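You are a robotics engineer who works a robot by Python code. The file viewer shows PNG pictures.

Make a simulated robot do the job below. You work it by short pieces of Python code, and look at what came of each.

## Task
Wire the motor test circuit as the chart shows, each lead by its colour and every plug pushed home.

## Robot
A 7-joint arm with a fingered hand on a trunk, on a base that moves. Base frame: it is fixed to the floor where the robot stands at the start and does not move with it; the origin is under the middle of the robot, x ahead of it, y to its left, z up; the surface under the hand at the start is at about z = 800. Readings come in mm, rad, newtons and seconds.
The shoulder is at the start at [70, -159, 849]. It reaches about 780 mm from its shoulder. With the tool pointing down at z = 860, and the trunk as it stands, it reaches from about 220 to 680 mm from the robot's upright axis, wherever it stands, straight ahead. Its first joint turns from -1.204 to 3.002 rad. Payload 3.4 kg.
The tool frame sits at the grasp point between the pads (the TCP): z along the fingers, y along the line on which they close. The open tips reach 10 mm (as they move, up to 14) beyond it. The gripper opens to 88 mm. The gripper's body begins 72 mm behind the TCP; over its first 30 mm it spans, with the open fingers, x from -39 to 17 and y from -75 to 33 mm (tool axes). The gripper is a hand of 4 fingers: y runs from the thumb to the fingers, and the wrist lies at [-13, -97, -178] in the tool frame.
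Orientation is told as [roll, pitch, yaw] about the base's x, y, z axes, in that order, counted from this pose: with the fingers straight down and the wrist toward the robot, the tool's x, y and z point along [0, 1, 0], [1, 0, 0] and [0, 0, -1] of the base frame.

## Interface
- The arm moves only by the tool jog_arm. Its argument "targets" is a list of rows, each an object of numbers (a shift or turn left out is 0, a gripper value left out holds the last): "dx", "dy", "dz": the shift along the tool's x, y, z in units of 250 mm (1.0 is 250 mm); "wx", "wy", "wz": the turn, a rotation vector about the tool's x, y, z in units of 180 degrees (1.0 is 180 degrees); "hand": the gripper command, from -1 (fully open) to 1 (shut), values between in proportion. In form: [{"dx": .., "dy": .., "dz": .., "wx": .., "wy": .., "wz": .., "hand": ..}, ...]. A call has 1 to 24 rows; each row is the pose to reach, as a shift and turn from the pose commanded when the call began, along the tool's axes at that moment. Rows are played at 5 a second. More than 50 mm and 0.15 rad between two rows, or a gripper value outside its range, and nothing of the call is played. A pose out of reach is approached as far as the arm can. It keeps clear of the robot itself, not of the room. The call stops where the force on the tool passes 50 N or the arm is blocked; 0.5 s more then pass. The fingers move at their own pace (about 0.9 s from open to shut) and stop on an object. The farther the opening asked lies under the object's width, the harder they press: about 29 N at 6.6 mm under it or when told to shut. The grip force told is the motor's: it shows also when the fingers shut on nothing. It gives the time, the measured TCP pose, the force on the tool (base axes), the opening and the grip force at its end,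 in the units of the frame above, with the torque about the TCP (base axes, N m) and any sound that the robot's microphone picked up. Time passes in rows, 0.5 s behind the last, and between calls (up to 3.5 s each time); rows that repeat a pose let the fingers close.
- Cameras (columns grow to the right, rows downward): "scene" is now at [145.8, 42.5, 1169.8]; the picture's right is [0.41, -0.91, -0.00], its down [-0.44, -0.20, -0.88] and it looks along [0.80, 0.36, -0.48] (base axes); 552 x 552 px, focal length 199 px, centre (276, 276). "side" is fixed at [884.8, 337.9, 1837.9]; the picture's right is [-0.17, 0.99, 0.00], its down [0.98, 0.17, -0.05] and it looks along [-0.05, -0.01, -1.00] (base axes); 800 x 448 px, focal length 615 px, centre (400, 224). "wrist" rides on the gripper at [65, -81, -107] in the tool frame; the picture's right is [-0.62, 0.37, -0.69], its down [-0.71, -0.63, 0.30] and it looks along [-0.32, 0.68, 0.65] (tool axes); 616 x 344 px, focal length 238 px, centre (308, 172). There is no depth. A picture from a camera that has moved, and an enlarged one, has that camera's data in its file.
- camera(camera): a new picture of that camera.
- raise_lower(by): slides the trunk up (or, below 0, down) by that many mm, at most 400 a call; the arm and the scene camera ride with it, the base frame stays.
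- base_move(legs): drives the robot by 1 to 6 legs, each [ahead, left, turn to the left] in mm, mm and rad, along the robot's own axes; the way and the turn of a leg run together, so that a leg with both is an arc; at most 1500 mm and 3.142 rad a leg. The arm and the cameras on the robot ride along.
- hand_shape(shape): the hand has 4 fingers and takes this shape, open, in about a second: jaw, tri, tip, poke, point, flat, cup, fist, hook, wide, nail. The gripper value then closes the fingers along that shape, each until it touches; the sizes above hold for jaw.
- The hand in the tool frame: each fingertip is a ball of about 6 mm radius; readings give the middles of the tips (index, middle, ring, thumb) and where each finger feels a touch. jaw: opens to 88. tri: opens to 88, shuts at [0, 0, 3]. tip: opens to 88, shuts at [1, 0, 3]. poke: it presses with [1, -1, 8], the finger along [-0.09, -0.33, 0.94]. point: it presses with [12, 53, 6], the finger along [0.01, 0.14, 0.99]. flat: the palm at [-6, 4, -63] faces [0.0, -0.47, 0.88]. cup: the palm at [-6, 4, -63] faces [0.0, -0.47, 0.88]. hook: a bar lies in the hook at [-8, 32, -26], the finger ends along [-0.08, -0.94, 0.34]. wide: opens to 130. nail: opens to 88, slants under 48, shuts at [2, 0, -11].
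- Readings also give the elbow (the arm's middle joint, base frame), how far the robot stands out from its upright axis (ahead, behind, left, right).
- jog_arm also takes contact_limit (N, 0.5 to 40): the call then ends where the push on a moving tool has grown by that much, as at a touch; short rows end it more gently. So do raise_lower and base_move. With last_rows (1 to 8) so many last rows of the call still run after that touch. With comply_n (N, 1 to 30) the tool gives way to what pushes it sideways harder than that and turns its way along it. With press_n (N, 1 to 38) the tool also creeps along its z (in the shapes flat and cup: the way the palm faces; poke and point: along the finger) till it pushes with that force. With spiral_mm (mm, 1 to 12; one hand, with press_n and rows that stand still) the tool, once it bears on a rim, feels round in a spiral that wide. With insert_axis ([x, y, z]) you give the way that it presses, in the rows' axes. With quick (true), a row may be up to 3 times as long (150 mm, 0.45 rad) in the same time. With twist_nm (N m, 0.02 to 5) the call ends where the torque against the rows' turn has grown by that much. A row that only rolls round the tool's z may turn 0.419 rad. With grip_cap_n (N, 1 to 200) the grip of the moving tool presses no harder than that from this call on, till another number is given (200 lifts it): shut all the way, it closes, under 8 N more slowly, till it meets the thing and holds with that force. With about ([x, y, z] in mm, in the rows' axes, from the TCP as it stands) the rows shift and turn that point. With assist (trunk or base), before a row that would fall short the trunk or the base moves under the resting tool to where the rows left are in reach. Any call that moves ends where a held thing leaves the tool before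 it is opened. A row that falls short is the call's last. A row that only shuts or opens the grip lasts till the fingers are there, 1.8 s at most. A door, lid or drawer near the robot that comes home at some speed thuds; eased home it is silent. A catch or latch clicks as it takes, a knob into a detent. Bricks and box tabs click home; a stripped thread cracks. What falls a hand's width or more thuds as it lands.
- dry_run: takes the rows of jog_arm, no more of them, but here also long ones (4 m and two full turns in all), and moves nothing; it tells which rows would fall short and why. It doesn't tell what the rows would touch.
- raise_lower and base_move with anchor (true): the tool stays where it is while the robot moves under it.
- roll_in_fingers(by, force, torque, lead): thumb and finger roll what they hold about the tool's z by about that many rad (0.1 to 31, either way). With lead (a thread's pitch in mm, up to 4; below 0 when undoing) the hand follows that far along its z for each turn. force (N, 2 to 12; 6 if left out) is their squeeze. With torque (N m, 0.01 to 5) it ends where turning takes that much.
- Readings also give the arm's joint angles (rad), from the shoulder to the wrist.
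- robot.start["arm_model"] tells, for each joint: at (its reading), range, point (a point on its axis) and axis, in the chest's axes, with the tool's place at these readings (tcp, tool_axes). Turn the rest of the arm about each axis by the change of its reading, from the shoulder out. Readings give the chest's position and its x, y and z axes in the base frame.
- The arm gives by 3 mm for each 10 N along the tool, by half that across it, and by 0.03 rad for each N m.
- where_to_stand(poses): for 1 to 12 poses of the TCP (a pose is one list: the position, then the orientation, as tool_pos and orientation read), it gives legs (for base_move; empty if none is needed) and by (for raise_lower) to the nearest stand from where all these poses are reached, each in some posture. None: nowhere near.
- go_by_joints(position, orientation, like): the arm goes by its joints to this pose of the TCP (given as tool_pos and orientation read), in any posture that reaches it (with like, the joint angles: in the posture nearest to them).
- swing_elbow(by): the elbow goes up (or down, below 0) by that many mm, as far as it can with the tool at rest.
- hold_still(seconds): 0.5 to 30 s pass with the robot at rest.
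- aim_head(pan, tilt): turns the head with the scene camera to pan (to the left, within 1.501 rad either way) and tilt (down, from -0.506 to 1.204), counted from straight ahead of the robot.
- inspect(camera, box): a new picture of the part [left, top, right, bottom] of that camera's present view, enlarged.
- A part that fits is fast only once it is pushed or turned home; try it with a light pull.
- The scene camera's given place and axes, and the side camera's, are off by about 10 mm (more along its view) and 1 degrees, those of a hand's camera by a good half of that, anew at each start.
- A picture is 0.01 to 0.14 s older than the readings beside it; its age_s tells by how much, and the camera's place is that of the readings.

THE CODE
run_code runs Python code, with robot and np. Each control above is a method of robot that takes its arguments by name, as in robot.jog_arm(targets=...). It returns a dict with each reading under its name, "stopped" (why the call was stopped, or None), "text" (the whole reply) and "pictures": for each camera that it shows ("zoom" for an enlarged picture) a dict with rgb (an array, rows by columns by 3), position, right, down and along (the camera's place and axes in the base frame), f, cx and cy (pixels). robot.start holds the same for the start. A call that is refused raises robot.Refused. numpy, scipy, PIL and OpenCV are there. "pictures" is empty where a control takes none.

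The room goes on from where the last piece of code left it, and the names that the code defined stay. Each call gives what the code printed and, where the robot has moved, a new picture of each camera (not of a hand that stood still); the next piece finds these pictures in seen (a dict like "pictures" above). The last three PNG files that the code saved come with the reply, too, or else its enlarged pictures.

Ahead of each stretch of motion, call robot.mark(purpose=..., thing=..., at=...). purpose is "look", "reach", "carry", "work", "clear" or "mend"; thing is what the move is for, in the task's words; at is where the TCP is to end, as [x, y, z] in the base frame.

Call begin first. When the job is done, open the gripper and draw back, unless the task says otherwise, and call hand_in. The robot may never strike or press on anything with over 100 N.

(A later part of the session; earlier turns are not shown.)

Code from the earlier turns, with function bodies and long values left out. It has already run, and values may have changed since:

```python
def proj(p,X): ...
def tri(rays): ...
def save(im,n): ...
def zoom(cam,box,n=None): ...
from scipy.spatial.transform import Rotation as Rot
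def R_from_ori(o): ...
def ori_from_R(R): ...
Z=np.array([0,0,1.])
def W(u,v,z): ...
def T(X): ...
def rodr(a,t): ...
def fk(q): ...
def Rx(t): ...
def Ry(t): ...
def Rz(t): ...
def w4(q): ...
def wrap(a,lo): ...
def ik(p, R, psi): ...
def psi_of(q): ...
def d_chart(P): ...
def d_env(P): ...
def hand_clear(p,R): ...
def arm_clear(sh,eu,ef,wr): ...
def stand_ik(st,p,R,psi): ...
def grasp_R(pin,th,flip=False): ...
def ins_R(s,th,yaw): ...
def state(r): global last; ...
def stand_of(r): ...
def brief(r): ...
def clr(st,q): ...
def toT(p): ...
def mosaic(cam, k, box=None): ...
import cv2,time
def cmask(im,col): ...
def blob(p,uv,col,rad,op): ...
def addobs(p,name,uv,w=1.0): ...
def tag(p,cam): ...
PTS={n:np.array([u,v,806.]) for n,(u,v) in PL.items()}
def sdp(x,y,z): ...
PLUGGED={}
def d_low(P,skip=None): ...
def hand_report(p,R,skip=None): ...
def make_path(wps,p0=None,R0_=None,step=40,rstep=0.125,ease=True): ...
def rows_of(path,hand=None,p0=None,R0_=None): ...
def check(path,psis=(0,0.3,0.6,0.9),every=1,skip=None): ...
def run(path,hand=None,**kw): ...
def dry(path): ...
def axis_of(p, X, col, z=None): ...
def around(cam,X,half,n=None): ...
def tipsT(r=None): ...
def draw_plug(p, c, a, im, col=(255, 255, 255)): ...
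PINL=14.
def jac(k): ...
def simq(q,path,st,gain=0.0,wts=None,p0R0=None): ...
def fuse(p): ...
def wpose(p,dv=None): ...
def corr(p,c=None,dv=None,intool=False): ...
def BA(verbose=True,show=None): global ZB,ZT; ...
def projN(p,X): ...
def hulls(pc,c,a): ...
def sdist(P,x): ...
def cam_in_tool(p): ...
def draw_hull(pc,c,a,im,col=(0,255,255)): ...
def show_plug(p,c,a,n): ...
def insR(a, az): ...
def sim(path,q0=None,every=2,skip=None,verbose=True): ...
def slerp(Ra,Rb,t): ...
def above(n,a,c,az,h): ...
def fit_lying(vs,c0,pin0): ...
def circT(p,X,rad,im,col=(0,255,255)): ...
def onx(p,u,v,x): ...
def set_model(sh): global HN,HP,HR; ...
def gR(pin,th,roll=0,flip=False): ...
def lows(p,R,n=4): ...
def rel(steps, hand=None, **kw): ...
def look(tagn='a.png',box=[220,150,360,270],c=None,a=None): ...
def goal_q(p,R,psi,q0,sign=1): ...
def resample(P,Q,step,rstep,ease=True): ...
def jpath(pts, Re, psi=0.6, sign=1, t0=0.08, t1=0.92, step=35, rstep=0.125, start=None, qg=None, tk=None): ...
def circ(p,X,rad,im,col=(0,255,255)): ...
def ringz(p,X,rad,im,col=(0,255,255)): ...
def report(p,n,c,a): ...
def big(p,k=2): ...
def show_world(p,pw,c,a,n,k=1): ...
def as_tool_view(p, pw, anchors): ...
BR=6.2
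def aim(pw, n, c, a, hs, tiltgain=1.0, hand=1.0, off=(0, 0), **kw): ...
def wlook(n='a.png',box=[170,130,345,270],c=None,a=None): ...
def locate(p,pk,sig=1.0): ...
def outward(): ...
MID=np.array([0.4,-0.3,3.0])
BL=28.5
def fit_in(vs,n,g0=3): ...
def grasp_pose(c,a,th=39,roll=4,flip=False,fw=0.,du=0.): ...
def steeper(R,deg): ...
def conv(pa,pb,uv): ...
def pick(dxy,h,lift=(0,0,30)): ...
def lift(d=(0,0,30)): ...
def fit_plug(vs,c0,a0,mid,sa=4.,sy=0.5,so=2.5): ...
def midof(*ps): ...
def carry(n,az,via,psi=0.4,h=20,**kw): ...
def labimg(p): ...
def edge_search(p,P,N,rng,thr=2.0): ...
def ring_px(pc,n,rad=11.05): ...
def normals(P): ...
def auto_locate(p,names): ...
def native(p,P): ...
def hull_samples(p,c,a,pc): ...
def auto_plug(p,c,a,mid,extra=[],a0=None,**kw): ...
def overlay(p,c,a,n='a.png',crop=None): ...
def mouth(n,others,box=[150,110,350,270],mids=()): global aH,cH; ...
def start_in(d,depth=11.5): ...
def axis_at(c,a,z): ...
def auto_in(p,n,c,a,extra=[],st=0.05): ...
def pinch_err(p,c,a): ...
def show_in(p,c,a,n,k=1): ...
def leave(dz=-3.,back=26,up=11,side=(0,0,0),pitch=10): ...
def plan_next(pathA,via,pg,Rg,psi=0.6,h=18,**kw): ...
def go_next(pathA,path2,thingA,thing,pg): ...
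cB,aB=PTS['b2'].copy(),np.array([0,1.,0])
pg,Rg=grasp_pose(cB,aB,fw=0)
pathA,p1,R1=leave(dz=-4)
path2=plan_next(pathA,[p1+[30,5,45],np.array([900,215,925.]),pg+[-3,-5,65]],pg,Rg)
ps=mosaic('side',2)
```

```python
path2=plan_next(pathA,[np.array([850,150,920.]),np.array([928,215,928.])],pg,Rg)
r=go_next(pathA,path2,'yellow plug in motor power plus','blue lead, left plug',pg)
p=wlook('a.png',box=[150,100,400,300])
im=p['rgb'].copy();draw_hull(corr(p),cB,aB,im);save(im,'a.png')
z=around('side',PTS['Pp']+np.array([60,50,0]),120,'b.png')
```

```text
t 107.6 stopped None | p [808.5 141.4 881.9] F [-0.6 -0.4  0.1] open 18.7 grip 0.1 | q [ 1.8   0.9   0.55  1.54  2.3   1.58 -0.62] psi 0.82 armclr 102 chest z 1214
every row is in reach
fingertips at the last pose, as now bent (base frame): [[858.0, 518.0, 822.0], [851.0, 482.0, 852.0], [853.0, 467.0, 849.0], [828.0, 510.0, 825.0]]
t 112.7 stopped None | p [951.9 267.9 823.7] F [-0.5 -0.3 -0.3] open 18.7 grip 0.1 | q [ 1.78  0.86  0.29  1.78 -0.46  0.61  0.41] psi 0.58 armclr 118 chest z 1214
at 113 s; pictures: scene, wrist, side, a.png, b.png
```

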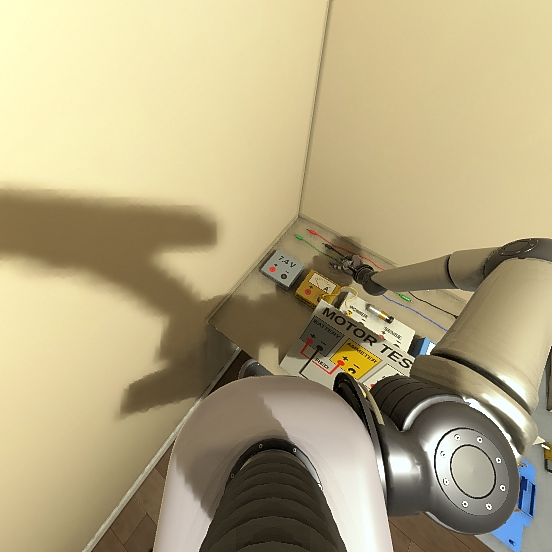

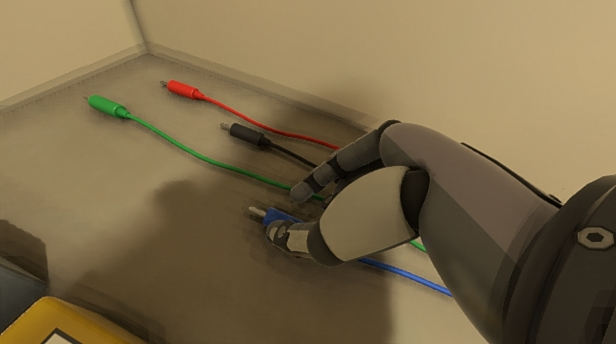

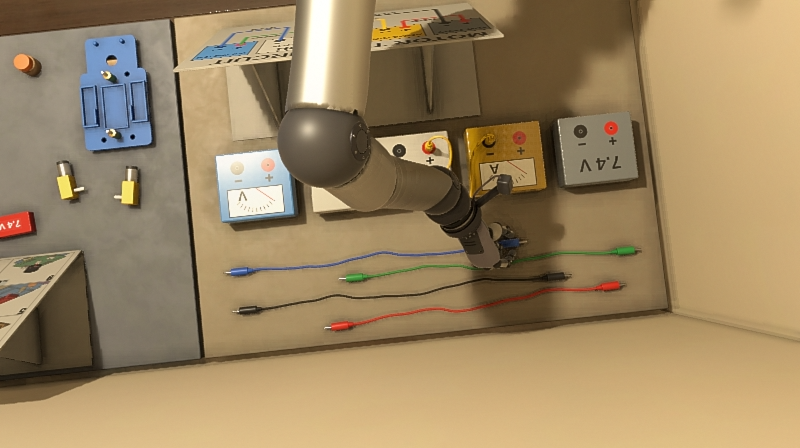

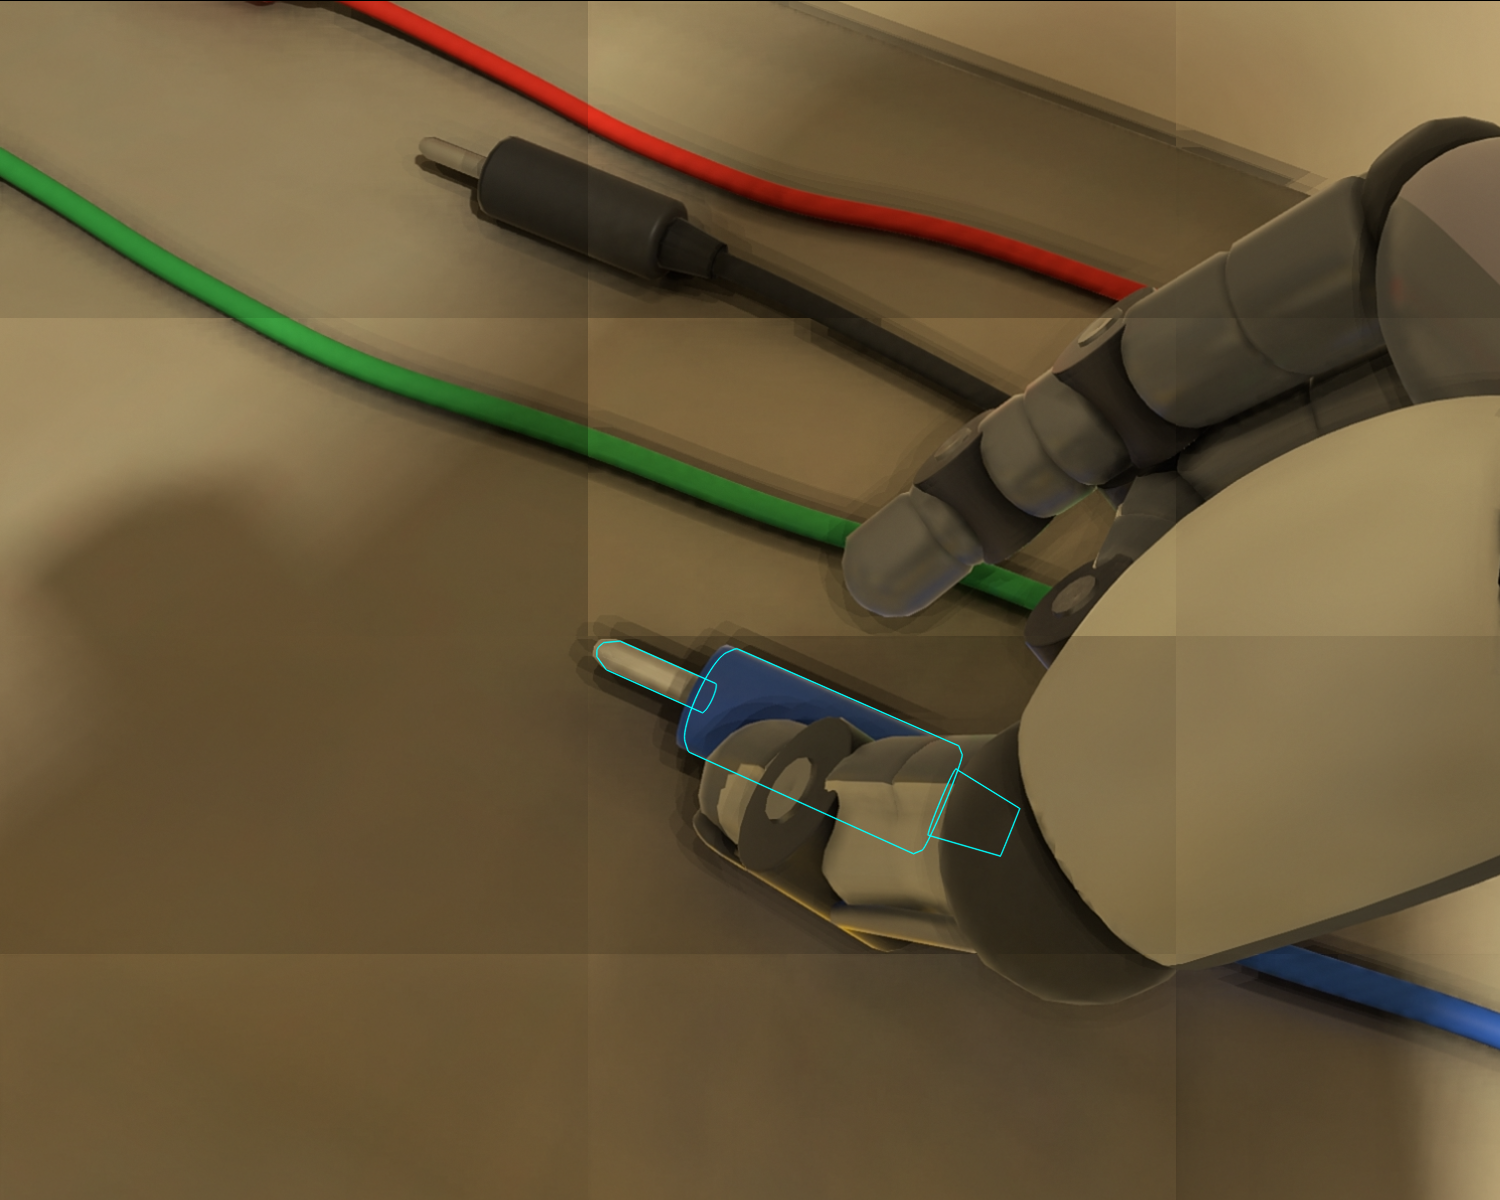

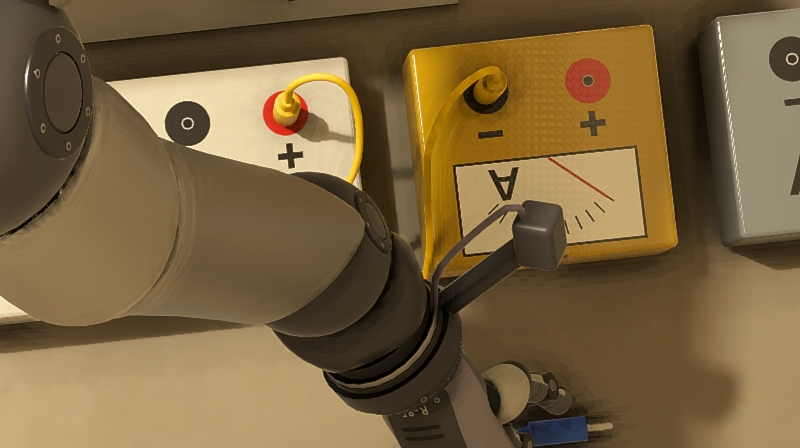

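```python
pt,Rt=wpose(p);m=pt+Rt@MID;print(m,cB,tipsT()[[0,3]],Rt@np.array([0,1,0]))
pk=dict(b=[(727,646),(704,675),(686,712),(678,742),(800,677),(880,712)],p=[(594,652),(612,639),(660,659),(650,689)])
print(list(hulls(corr(p),cB,aB).keys()))
c_,a_=fit_lying([(p,pk)],cB,aB)
print(m-c_)
```

```text
[951.19819802 270.74427398 822.10123502] [950.73768889 270.06590408 806.35444375] [[967.08741734 269.95052143 820.260099  ]
 [936.24312288 269.5105731  822.14050984]] [ 0.9978145  -0.00149848 -0.06606048]
['b', 'p', 's']
lying [950.6 270.5 806.4] [0.006 1.    0.   ] rms 0.85 [0. 0. 0.]
[ 0.59592377  0.20691034 15.67383649]
at 113 s; pictures: none, as the robot has not moved
```

```python
robot.mark(purpose='reach',thing='blue lead, left plug',at=list(W(*pg)))
ok=pick((-0.8,0.2),15.3);print(ok)
if ok:
    pe,Re=above('Sm',np.array([0.8,0,0.59]),np.array([-1,0.4,5.5]),30,0)
    robot.mark(purpose='carry',thing='blue lead, left plug to motor sense minus',at=list(W(*pe)))
    r=lift((-3,-6,30))
    cH,aH=np.array([-1,0.4,5.5]),np.array([0.8,0,0.59])/np.hypot(.8,.59)
    p=look(c=cH,a=aH);cH,aH=auto_plug(p,cH,aH,midof(p));show_plug(p,cH,aH,'a.png');pL=p
```

```text
t 115.4 stopped stopped in row 11: the force on the tool changed by as much as was asked; the commanded pose now lies on the row's line, as far along as the tool got | p [951.6 267.6 810.5] F [ 0.5  0.1 -0.6] open 18.7 grip 0.0 | q [ 1.72  0.84  0.32  1.74 -0.48  0.62  0.44] psi 0.57 armclr 113 chest z 1214
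    touch : [[-5.4, 15.5, 9.8], None, None, None]
    stopped in row 11 : the force on the tool changed by as much as was asked; the commanded pose now lies on the row's line, as far along as the tool got
   tips [0.1, 15.4, 3.2] [-0.4, -15.5, 3.0] [[966.8, 269.6, 807.1], [935.9, 269.2, 808.9]]
t 117.2 stopped None | p [951.3 267.3 810. ] F [0.6 0.4 3.4] open 5.5 grip 4.7 | q [ 1.71  0.84  0.32  1.74 -0.49  0.62  0.44] psi 0.57 armclr 113 chest z 1214
    mean force : [0.63, 0.36, 3.51]
    touch : [[-1.0, 6.2, 5.2], None, None, [-0.1, -7.1, 2.7]]
   tips [1.8, 8.0, 3.8] [-0.2, -11.0, 3.0] [[959.2, 271.1, 807.7], [940.2, 269.1, 808.2]]
True
t 118.9 stopped None | p [945.9 261.1 838.5] F [-0.4 -0.2  0.6] open 3.8 grip 3.1 | q [ 1.86  0.89  0.24  1.85 -0.45  0.61  0.38] psi 0.59 armclr 122 chest z 1214
    touch : [[-0.5, 4.7, 4.8], None, None, [-0.7, -7.3, 3.8]]
   tips [1.0, 8.8, 3.6] [-0.2, -11.0, 3.0] [[954.6, 264.2, 835.7], [934.8, 262.9, 836.8]]
c [-1.09 -0.66  5.95] a [0.776 0.    0.631] tip [20.83 -0.65 23.77] sd [0.25 0.43 0.63] [0.9 0.6] rms 0.46 change 2.7 deg out,y,along [3.  0.4 0.5]
at 119 s; pictures: scene, wrist, side, a.png
```

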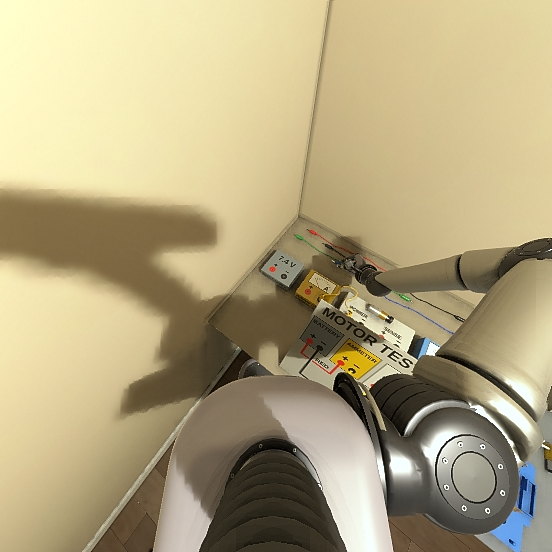

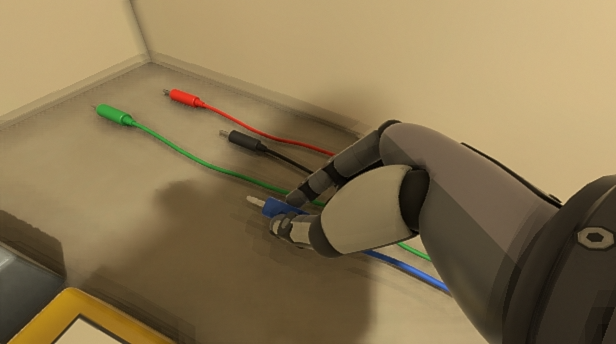

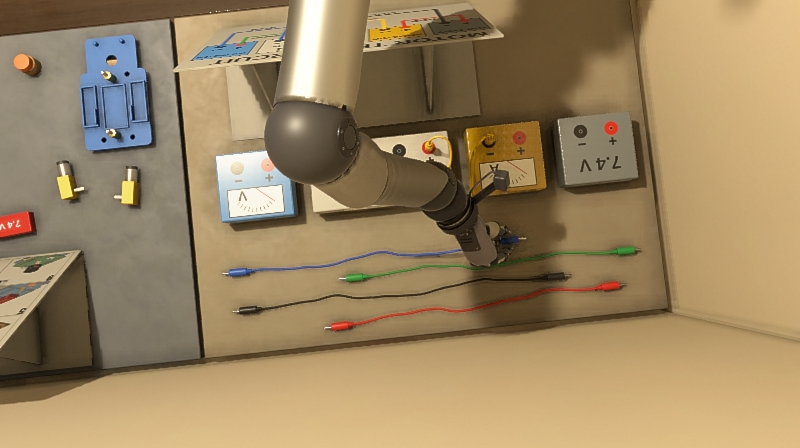

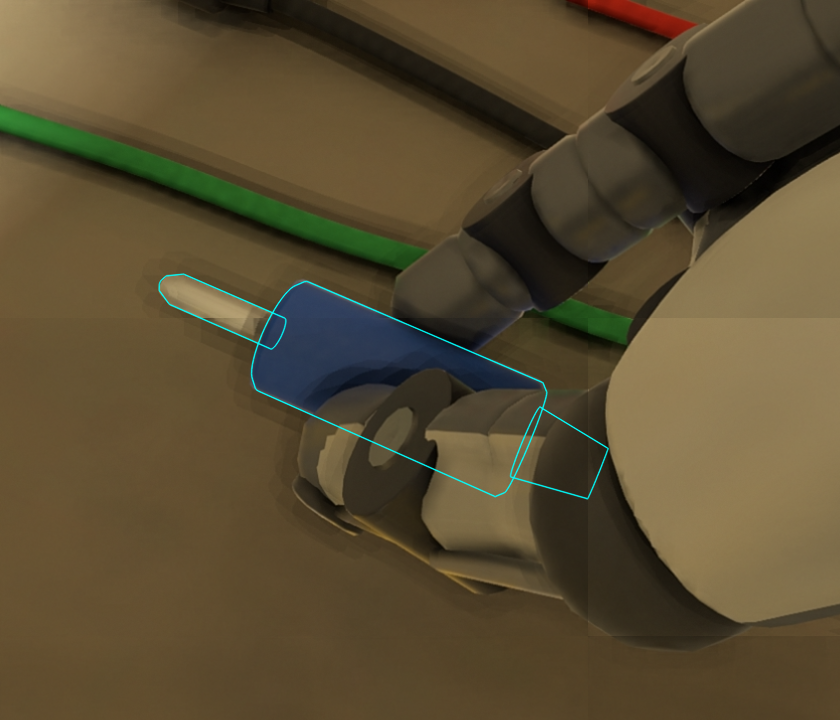

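```python
for az in (20,30,40,50):
  for psi in (0.4,0.7):
    pe,Re=above('Sm',aH,cH,az,20)
    path=jpath([np.array([925,205,915.]),np.array([890,60,935.]),pe+np.array([18,0,22]),pe],Re,rstep=0.12,psi=psi)
    print(az,psi,end=' ')
    if path is None: print(None);continue
    sim(path,verbose=False)
```

```text
20 0.4 n 26 min arm 52 env 56 low 41 lim 0.19 | max err 0.1 dq 0.19 end [ 2.12  1.05 -0.02  1.62  2.22  1.54 -1.01] psi 0.51 arm 111 env 94 DIP low 41 thIP
20 0.7 n 27 min arm 40 env 44 low 41 lim 0.17 | max err 0.1 dq 0.18 end [ 2.1   1.17  0.11  1.62  2.1   1.64 -0.95] psi 0.68 arm 111 env 94 DIP low 41 thIP
30 0.4 n 25 min arm 53 env 57 low 41 lim 0.18 | max err 0.1 dq 0.19 end [ 2.1   0.92 -0.05  1.68  2.18  1.47 -1.07] psi 0.42 arm 122 env 98 DIP low 41 thIP
30 0.7 n 26 min arm 41 env 45 low 41 lim 0.16 | max err 0.1 dq 0.19 end [ 2.09  1.06  0.07  1.68  2.06  1.58 -1.  ] psi 0.60 arm 122 env 98 DIP low 41 thIP
40 0.4 n 24 min arm 55 env 59 low 42 lim 0.18 | max err 0.1 dq 0.19 end [ 2.08  0.79 -0.08  1.75  2.15  1.38 -1.11] psi 0.32 arm 135 env 102 DIP low 42 thMCP
40 0.7 n 25 min arm 42 env 46 low 42 lim 0.15 | max err 0.1 dq 0.19 end [ 2.09  0.94  0.03  1.75  2.02  1.5  -1.04] psi 0.51 arm 133 env 102 DIP low 42 thMCP
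50 0.4 n 23 min arm 58 env 62 low 35 lim 0.17 | max err 0.1 dq 0.19 end [ 2.07  0.65 -0.12  1.83  2.11  1.27 -1.14] psi 0.21 arm 136 env 107 DIP low 35 cam
50 0.7 n 24 min arm 43 env 47 low 35 lim 0.15 | max err 0.1 dq 0.19 end [ 2.08  0.82 -0.01  1.83  1.97  1.41 -1.06] psi 0.42 arm 135 env 107 DIP low 35 cam
at 119 s; pictures: none, as the robot has not moved
```

```python
r=carry('Sm',30,lambda pe:[np.array([925,205,915.]),np.array([890,60,935.]),pe+np.array([18,0,22])])
print(r['fingertips'])
p=wlook(box=[130,90,380,280]);auto_locate(p,['Sm','Sp','Vp']);cH,aH=auto_plug(p,cH,aH,midof(p,pL));d,ax=report(p,'Sm',cH,aH);overlay(p,cH,aH);pw=p
```

```text
n 25 min arm 53 env 57 low 41 lim 0.18 | max err 0.1 dq 0.19 end [ 2.1   0.92 -0.05  1.68  2.18  1.47 -1.07] psi 0.42 arm 122 env 98 DIP low 41 thIP
every row is in reach
fingertips at the last pose, as now bent (base frame): [[769.0, 190.0, 896.0], [799.0, 206.0, 933.0], [795.0, 208.0, 948.0], [766.0, 210.0, 897.0]]
t 122.0 stopped None | p [903.4  91.9 934. ] F [ 0.3 -0.2  0.1] open 4.2 grip 2.7 | q [ 2.34  0.44 -0.03  2.15  1.44  1.07 -0.29] psi 0.30 armclr 105 chest z 1214
    touch : [[0.2, 5.0, 4.8], None, None, [0.4, -7.2, 3.3]]
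t 125.0 stopped None | p [788.2 -14.4 890.7] F [ 0.1 -0.7 -0.8] open 2.8 grip 2.8 | q [ 2.1   0.91 -0.06  1.68  2.19  1.45 -1.07] psi 0.40 armclr 122 chest z 1214
    touch : [[1.1, 5.5, 5.1], None, None, [-0.4, -5.9, 4.3]]
[[0.3, 9.4, 3.5], [-7.5, -3.6, -44.2], [-20.5, -4.8, -52.2], [-0.1, -10.3, 3.8]]
view fix [-0.04  0.01  0.01] [-0.26 -0.16 -0.62] inliers 141 of 144
c [-0.65 -0.14  6.69] a [ 0.858 -0.04   0.511] tip [23.6  -1.28 21.14] sd [0.24 0.45 0.65] [1.1 0.7] rms 0.46 change 8.6 deg out,y,along [3.2 0.7 0.9]
pin tip - socket [ 5.21 -0.64 18.05] axis [ 0.152  0.023 -0.988]
at 125 s; pictures: scene, wrist, side, a.png
```

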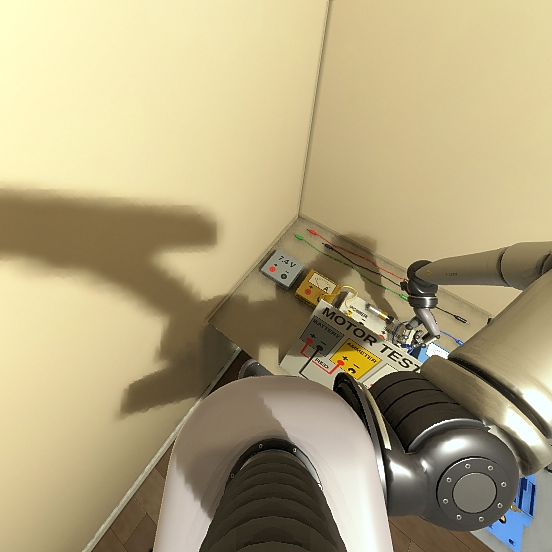

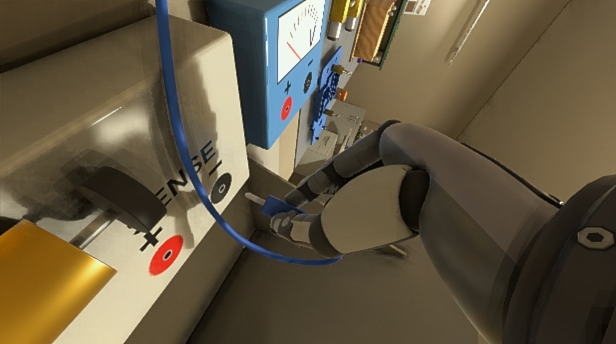

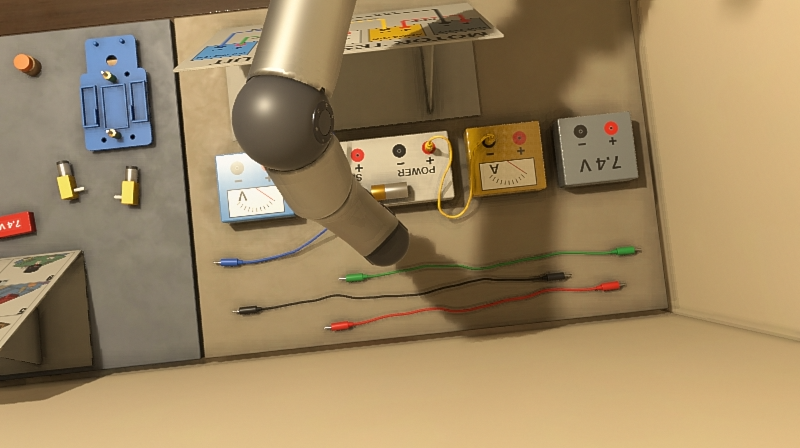

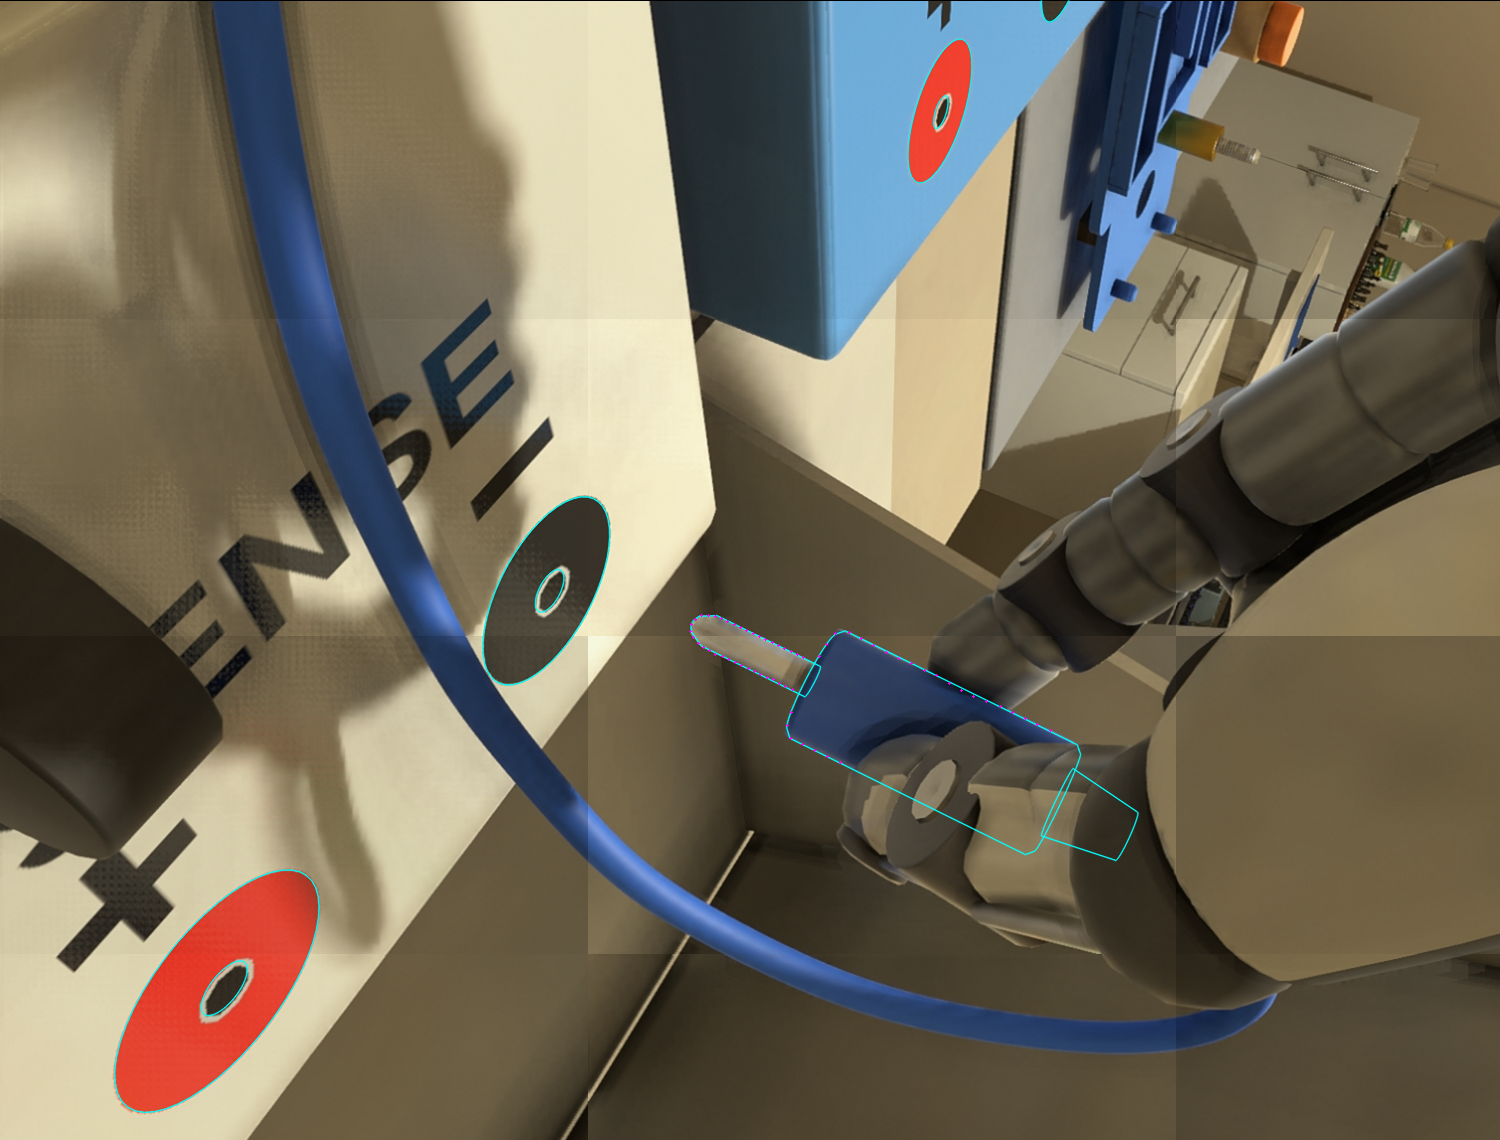

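```python
def aim_check(pw,n,c,a,h,tiltgain=0.8):
    pt,Rt=wpose(pw);ax=Rt@a;rv=np.cross(ax,-Z);rv=rv/np.linalg.norm(rv)*np.arcsin(min(1,np.linalg.norm(rv)))*tiltgain
    R=Rot.from_rotvec(rv).as_matrix()@Rt;p_=PTS[n]+Z*h-R@(c+a*(BL/2+PINL));L=lows(p_,R);print(h,L);return L[0][1]
m1=aim_check(pw,'Sm',cH,aH,2);m2=aim_check(pw,'Sm',cH,aH,-9)
if m2>4:
    r=aim(pw,'Sm',cH,aH,[15,10,5.5,3,2],tiltgain=0.8)
    p,d,ax=mouth('Sm',['Sp','Vp'],mids=(pL,pw))
```

```text
2 [('thMCP', np.float64(22.1)), ('thpp', np.float64(26.4)), ('thenar', np.float64(26.5)), ('DIP', np.float64(29.1))]
-9 [('thMCP', np.float64(14.0)), ('thenar', np.float64(16.3)), ('DIP', np.float64(18.1)), ('thIP', np.float64(19.5))]
t 126.6 stopped None | p [786.1 -13.3 873.3] F [ 0.3 -0.4  0. ] open 2.1 grip 3.1 | q [ 1.89  0.88  0.06  1.54  2.25  1.53 -1.17] psi 0.35 armclr 110 chest z 1214
    touch : [[0.2, 4.4, 4.9], None, None, [-0.6, -6.0, 5.0]]
   tips [0.3, 9.4, 3.5] [0.9, -9.9, 3.1]
view fix [-0.09  0.02 -0.02] [0.17 0.1  0.28] inliers 80 of 144
c [-0.66  0.01  7.27] a [ 0.866 -0.031  0.5  ] tip [23.8  -0.86 21.39] sd [0.23 0.42 0.61] [1.  0.6] rms 0.42 change 1.0 deg out,y,along [3.8 0.6 1. ]
pin tip - socket [0.05 0.7  1.92] axis [ 0.048 -0.    -0.999]
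at 127 s; pictures: scene, wrist, side, a.png
```

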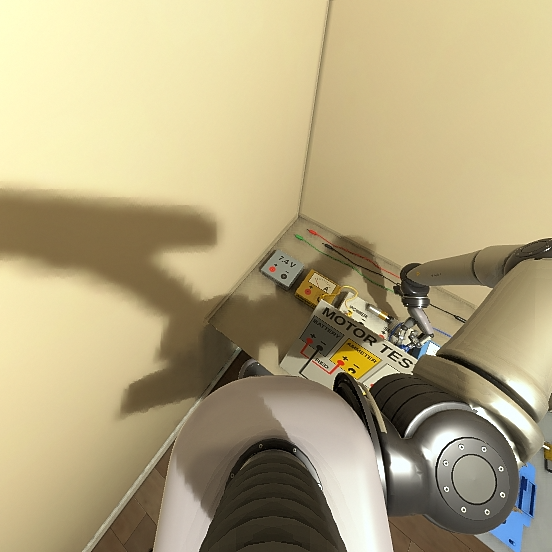

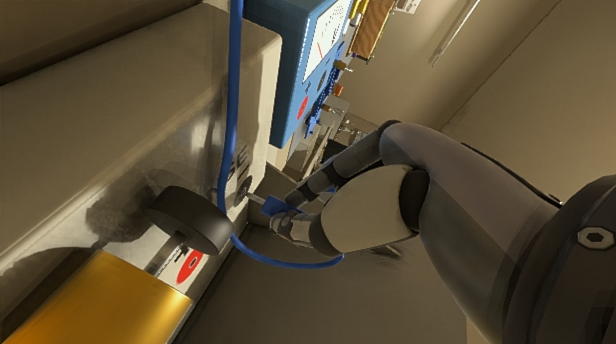

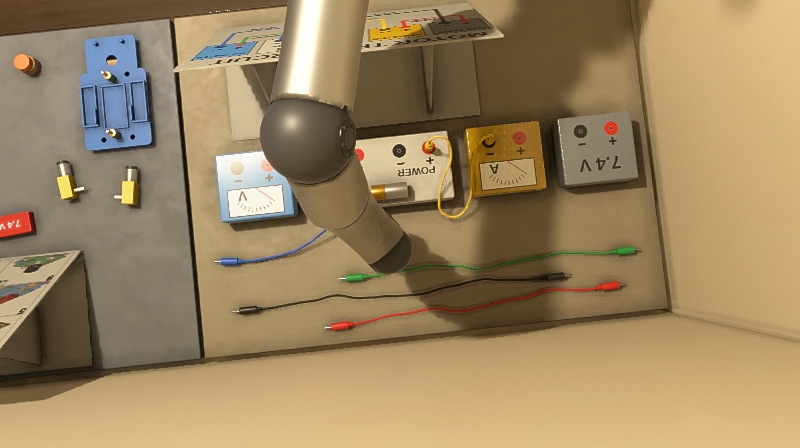

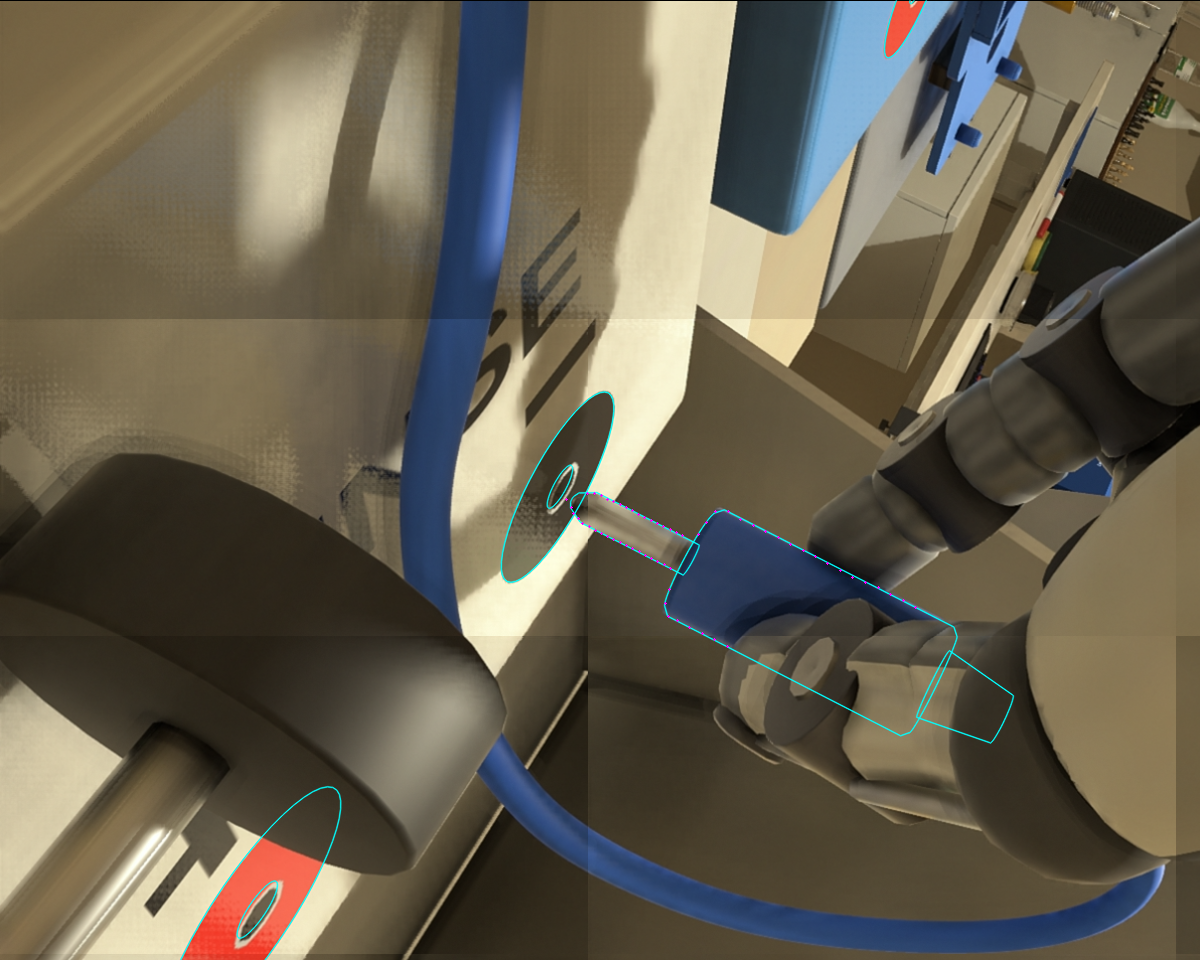

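```python
robot.mark(purpose='work',thing='blue plug into motor sense minus',at=list(W(*(state(last)[0]-Z*16))))
r=start_in(d,8.0)
p=wlook(box=[150,110,350,270]);auto_locate(p,['Sm','Vp'])
c1,a1=auto_plug(p,cH,aH,midof(p),sa=3);report(p,'Sm',c1,a1)
pt,Rt=wpose(p);cI,aI,g=auto_in(p,'Sm',pt+Rt@c1,Rt@a1);e=pinch_err(p,cI,aI);show_in(p,cI,aI,'a.png')
```

```text
t 128.9 stopped None | p [785.7 -13.4 864.8] F [-0.1  0.   3.5] open 6.2 grip 4.5 | q [ 1.84  0.87  0.08  1.5   2.26  1.52 -1.18] psi 0.34 armclr 110 chest z 1214
    mean force : [0.19, 0.04, 3.63]
    touch : [[0.1, 4.8, 4.5], None, None, [-0.8, -5.7, 3.7]]
   tips [0.5, 7.6, 4.2] [0.4, -10.3, 2.4] [[781.6, -20.7, 862.4], [785.0, -3.1, 862.8]]
view fix [-0.01  0.    0.  ] [-0.03 -0.08  0.69] inliers 70 of 96
c [ 1.21 -0.63  7.42] a [ 0.862 -0.014  0.506] tip [25.57 -1.03 21.72] sd [53529.29   880.06 31439.75] [2.5 1.6] rms 0.52 change 1.0 deg out,y,along [3.2 0.8 2.7]
pin tip - socket [-1.05 -0.64 -8.08] axis [ 0.029 -0.022 -0.999]
Sm gap 4.63 axis [ 0.095  0.001 -0.995] rms 0.82
pinch [782.9 -13.3 863.8] plug axis - pinch [-3.59  0.58  0.  ] outward 3.63 y -0.19 below shoulder 9.8
at 129 s; pictures: scene, wrist, side, a.png
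```

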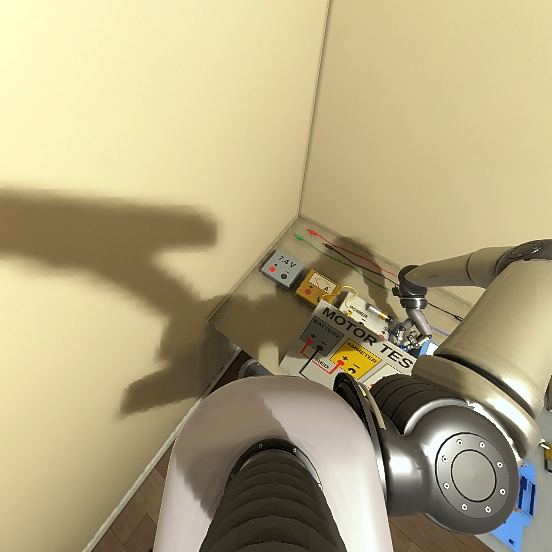

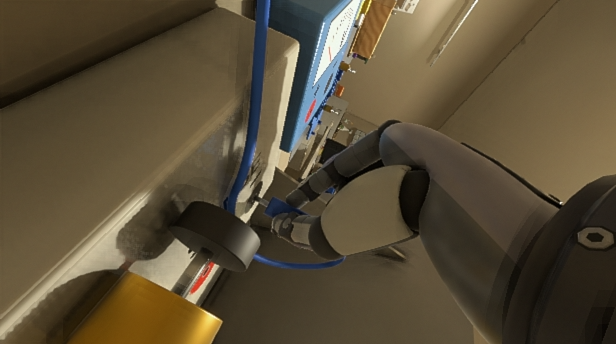

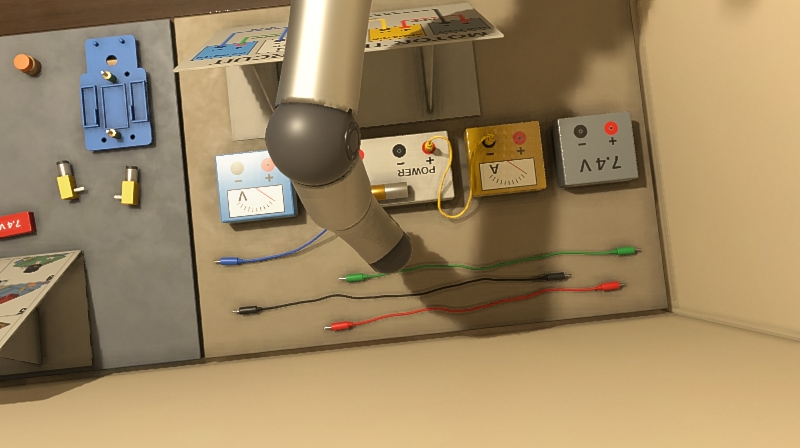

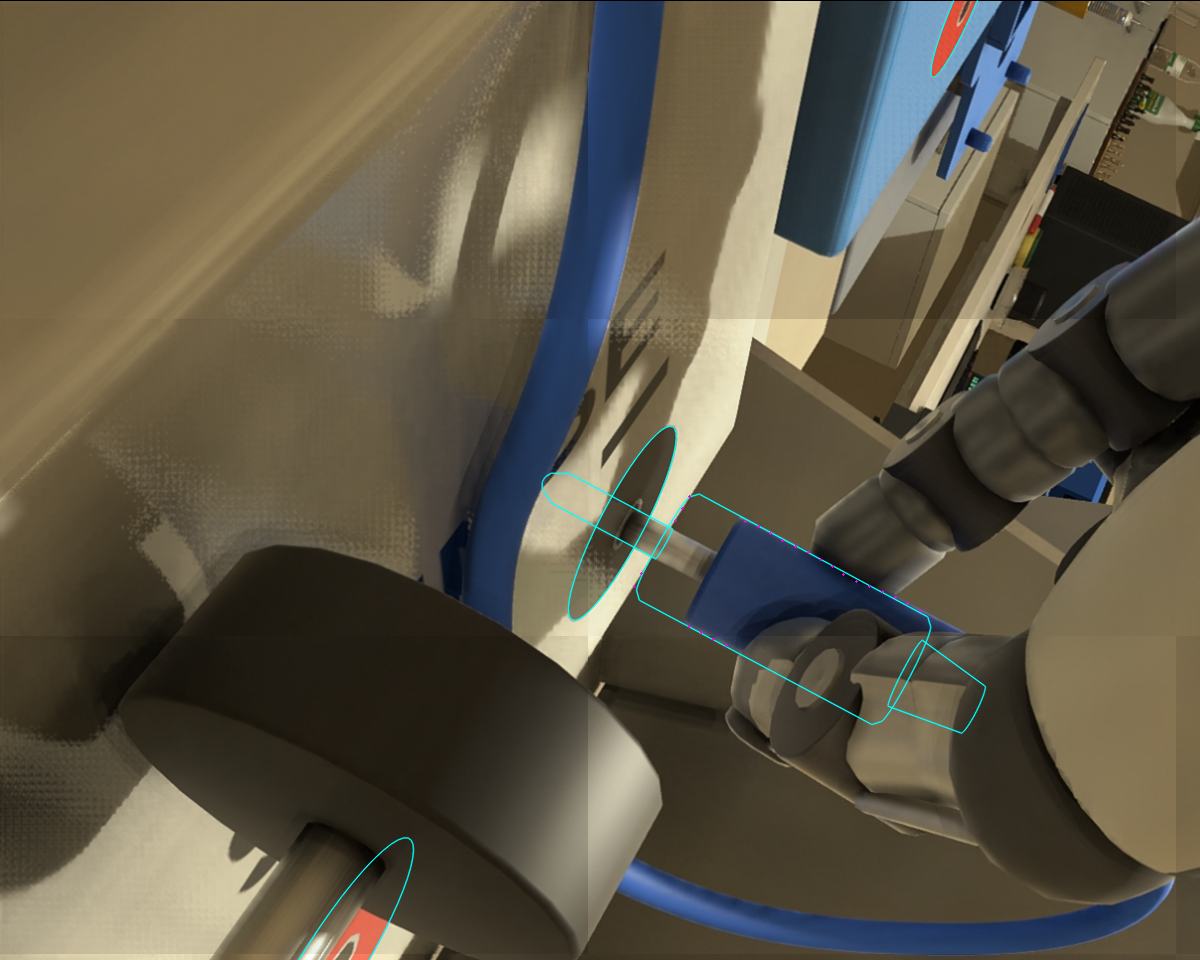

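```python
def scan_in(p,n,a,gs=np.arange(0,14.1,1.0)):
    # start values: take the gap whose front face lies on the strongest colour edge
    pc=corr(p);im=cv2.GaussianBlur(p['rgb'],(0,0),1.5).astype(float);o=[]
    sd=np.cross(a,pc['position']-PTS[n]);sd/=np.linalg.norm(sd);fr=np.cross(sd,a);fr*=np.sign(fr@(pc['position']-PTS[n]))
    for g in gs:
        v=0
        for s in(-5,-4,4,5):
            X=PTS[n]-a*g+sd*s+fr*np.sqrt(BR**2-s*s);u0=proj(pc,X+a*0.7).astype(int);u1=proj(pc,X-a*0.7).astype(int)
            c0=im[u0[1],u0[0]];c1=im[u1[1],u1[0]];v+=np.abs(c0/c0.sum()-c1/c1.sum()).sum()
        o.append(v)
    print(np.round(o,2));return gs[int(np.argmax(o))]
g=scan_in(p,'Sm',aI)
cI,aI,g=auto_in(p,'Sm',PTS['Sm']-aI*(g+BL/2),aI);e=pinch_err(p,cI,aI);show_in(p,cI,aI,'a.png')
```

```text
[0.07 0.1  0.24 0.11 0.13 0.29 0.03 0.02 0.02 0.03 1.68 0.85 0.05 0.02
 0.03]
Sm gap 10.33 axis [ 0.075 -0.008 -0.997] rms 0.67
pinch [782.9 -13.3 863.8] plug axis - pinch [-3.12  0.79  0.  ] outward 3.17 y -0.45 below shoulder 15.5
at 129 s; pictures: a.png
```

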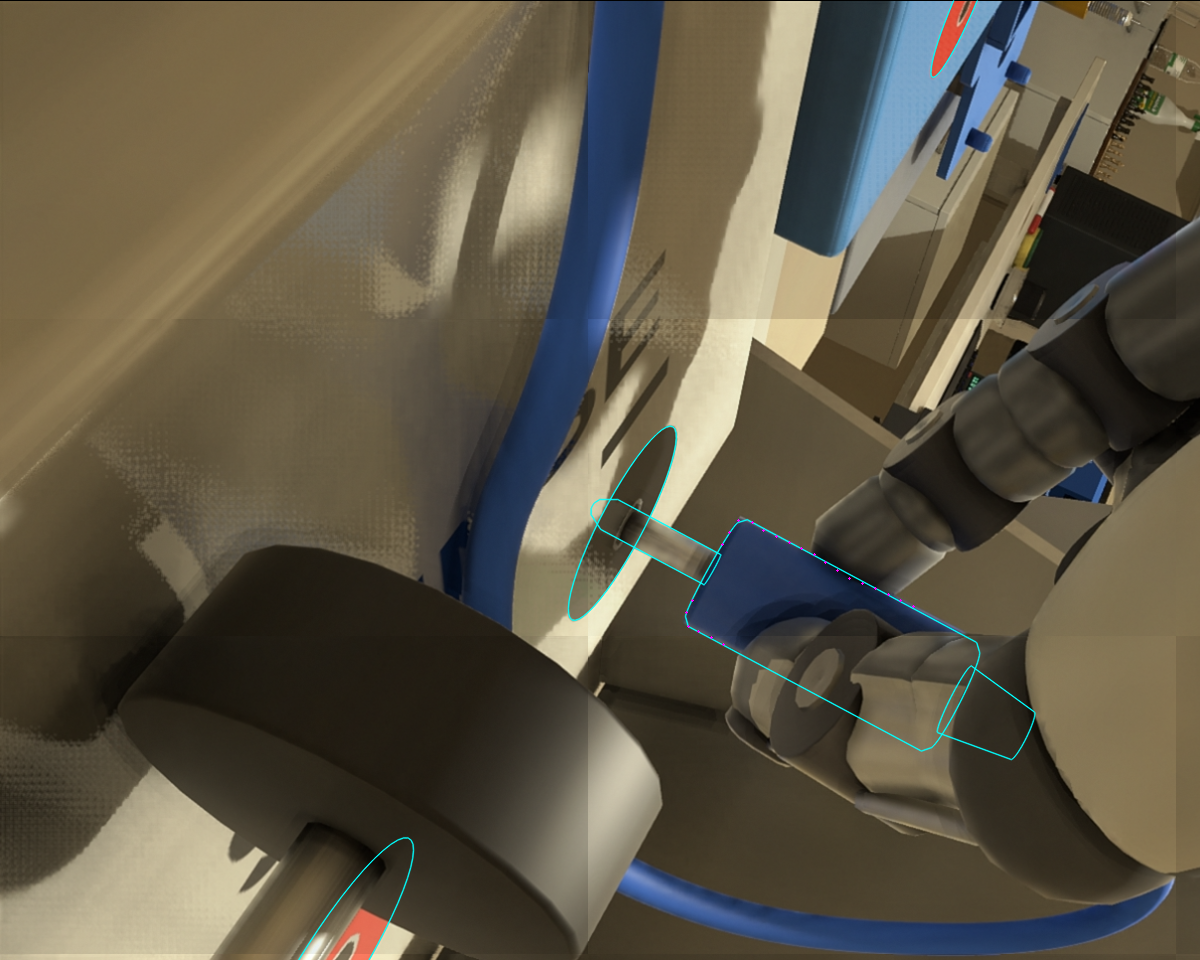

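```python
r=rel([(0.4,0,-1.5),(0.7,0,-3),(0.7,0,-3.5),(0.7,0,-3.5),(0.7,0,-3.5)],hand=1,contact_limit=3)
def meas_in(n,others,a,box=[170,130,350,270],name='a.png'):
    p=wlook(box=box);auto_locate(p,[n]+others);g=scan_in(p,n,a)
    c,a,g=auto_in(p,n,PTS[n]-a*(g+BL/2),a);e=pinch_err(p,c,a);show_in(p,c,a,name);return p,c,a,g,e
p,cI,aI,g,e=meas_in('Sm',['Vp'],aI)
```

```text
t 130.1 stopped None | p [787.  -13.8 862.1] F [0.2 0.3 3.8] open 5.3 grip 4.7 | q [ 1.82  0.87  0.09  1.48  2.26  1.52 -1.19] psi 0.33 armclr 109 chest z 1214
    mean force : [0.58, 0.44, 3.89]
    touch : [[0.8, 5.7, 3.8], None, None, [-0.7, -6.6, 3.7]]
   tips [0.5, 7.6, 4.2] [-0.7, -10.7, 2.1] [[782.9, -21.1, 859.7], [786.0, -3.0, 861.2]]
view fix [ 0. -0. -0.] [-0.03  0.01  0.15] inliers 44 of 96
[0.06 0.1  0.29 0.04 0.36 0.15 0.49 1.62 0.15 0.04 0.04 0.04 0.08 0.28
 0.7 ]
Sm gap 6.90 axis [ 0.034 -0.007 -0.999] rms 0.70
pinch [784.7 -13.1 860.3] plug axis - pinch [-3.86  0.63  0.  ] outward 3.90 y -0.20 below shoulder 15.7
at 130 s; pictures: scene, wrist, side, a.png
```

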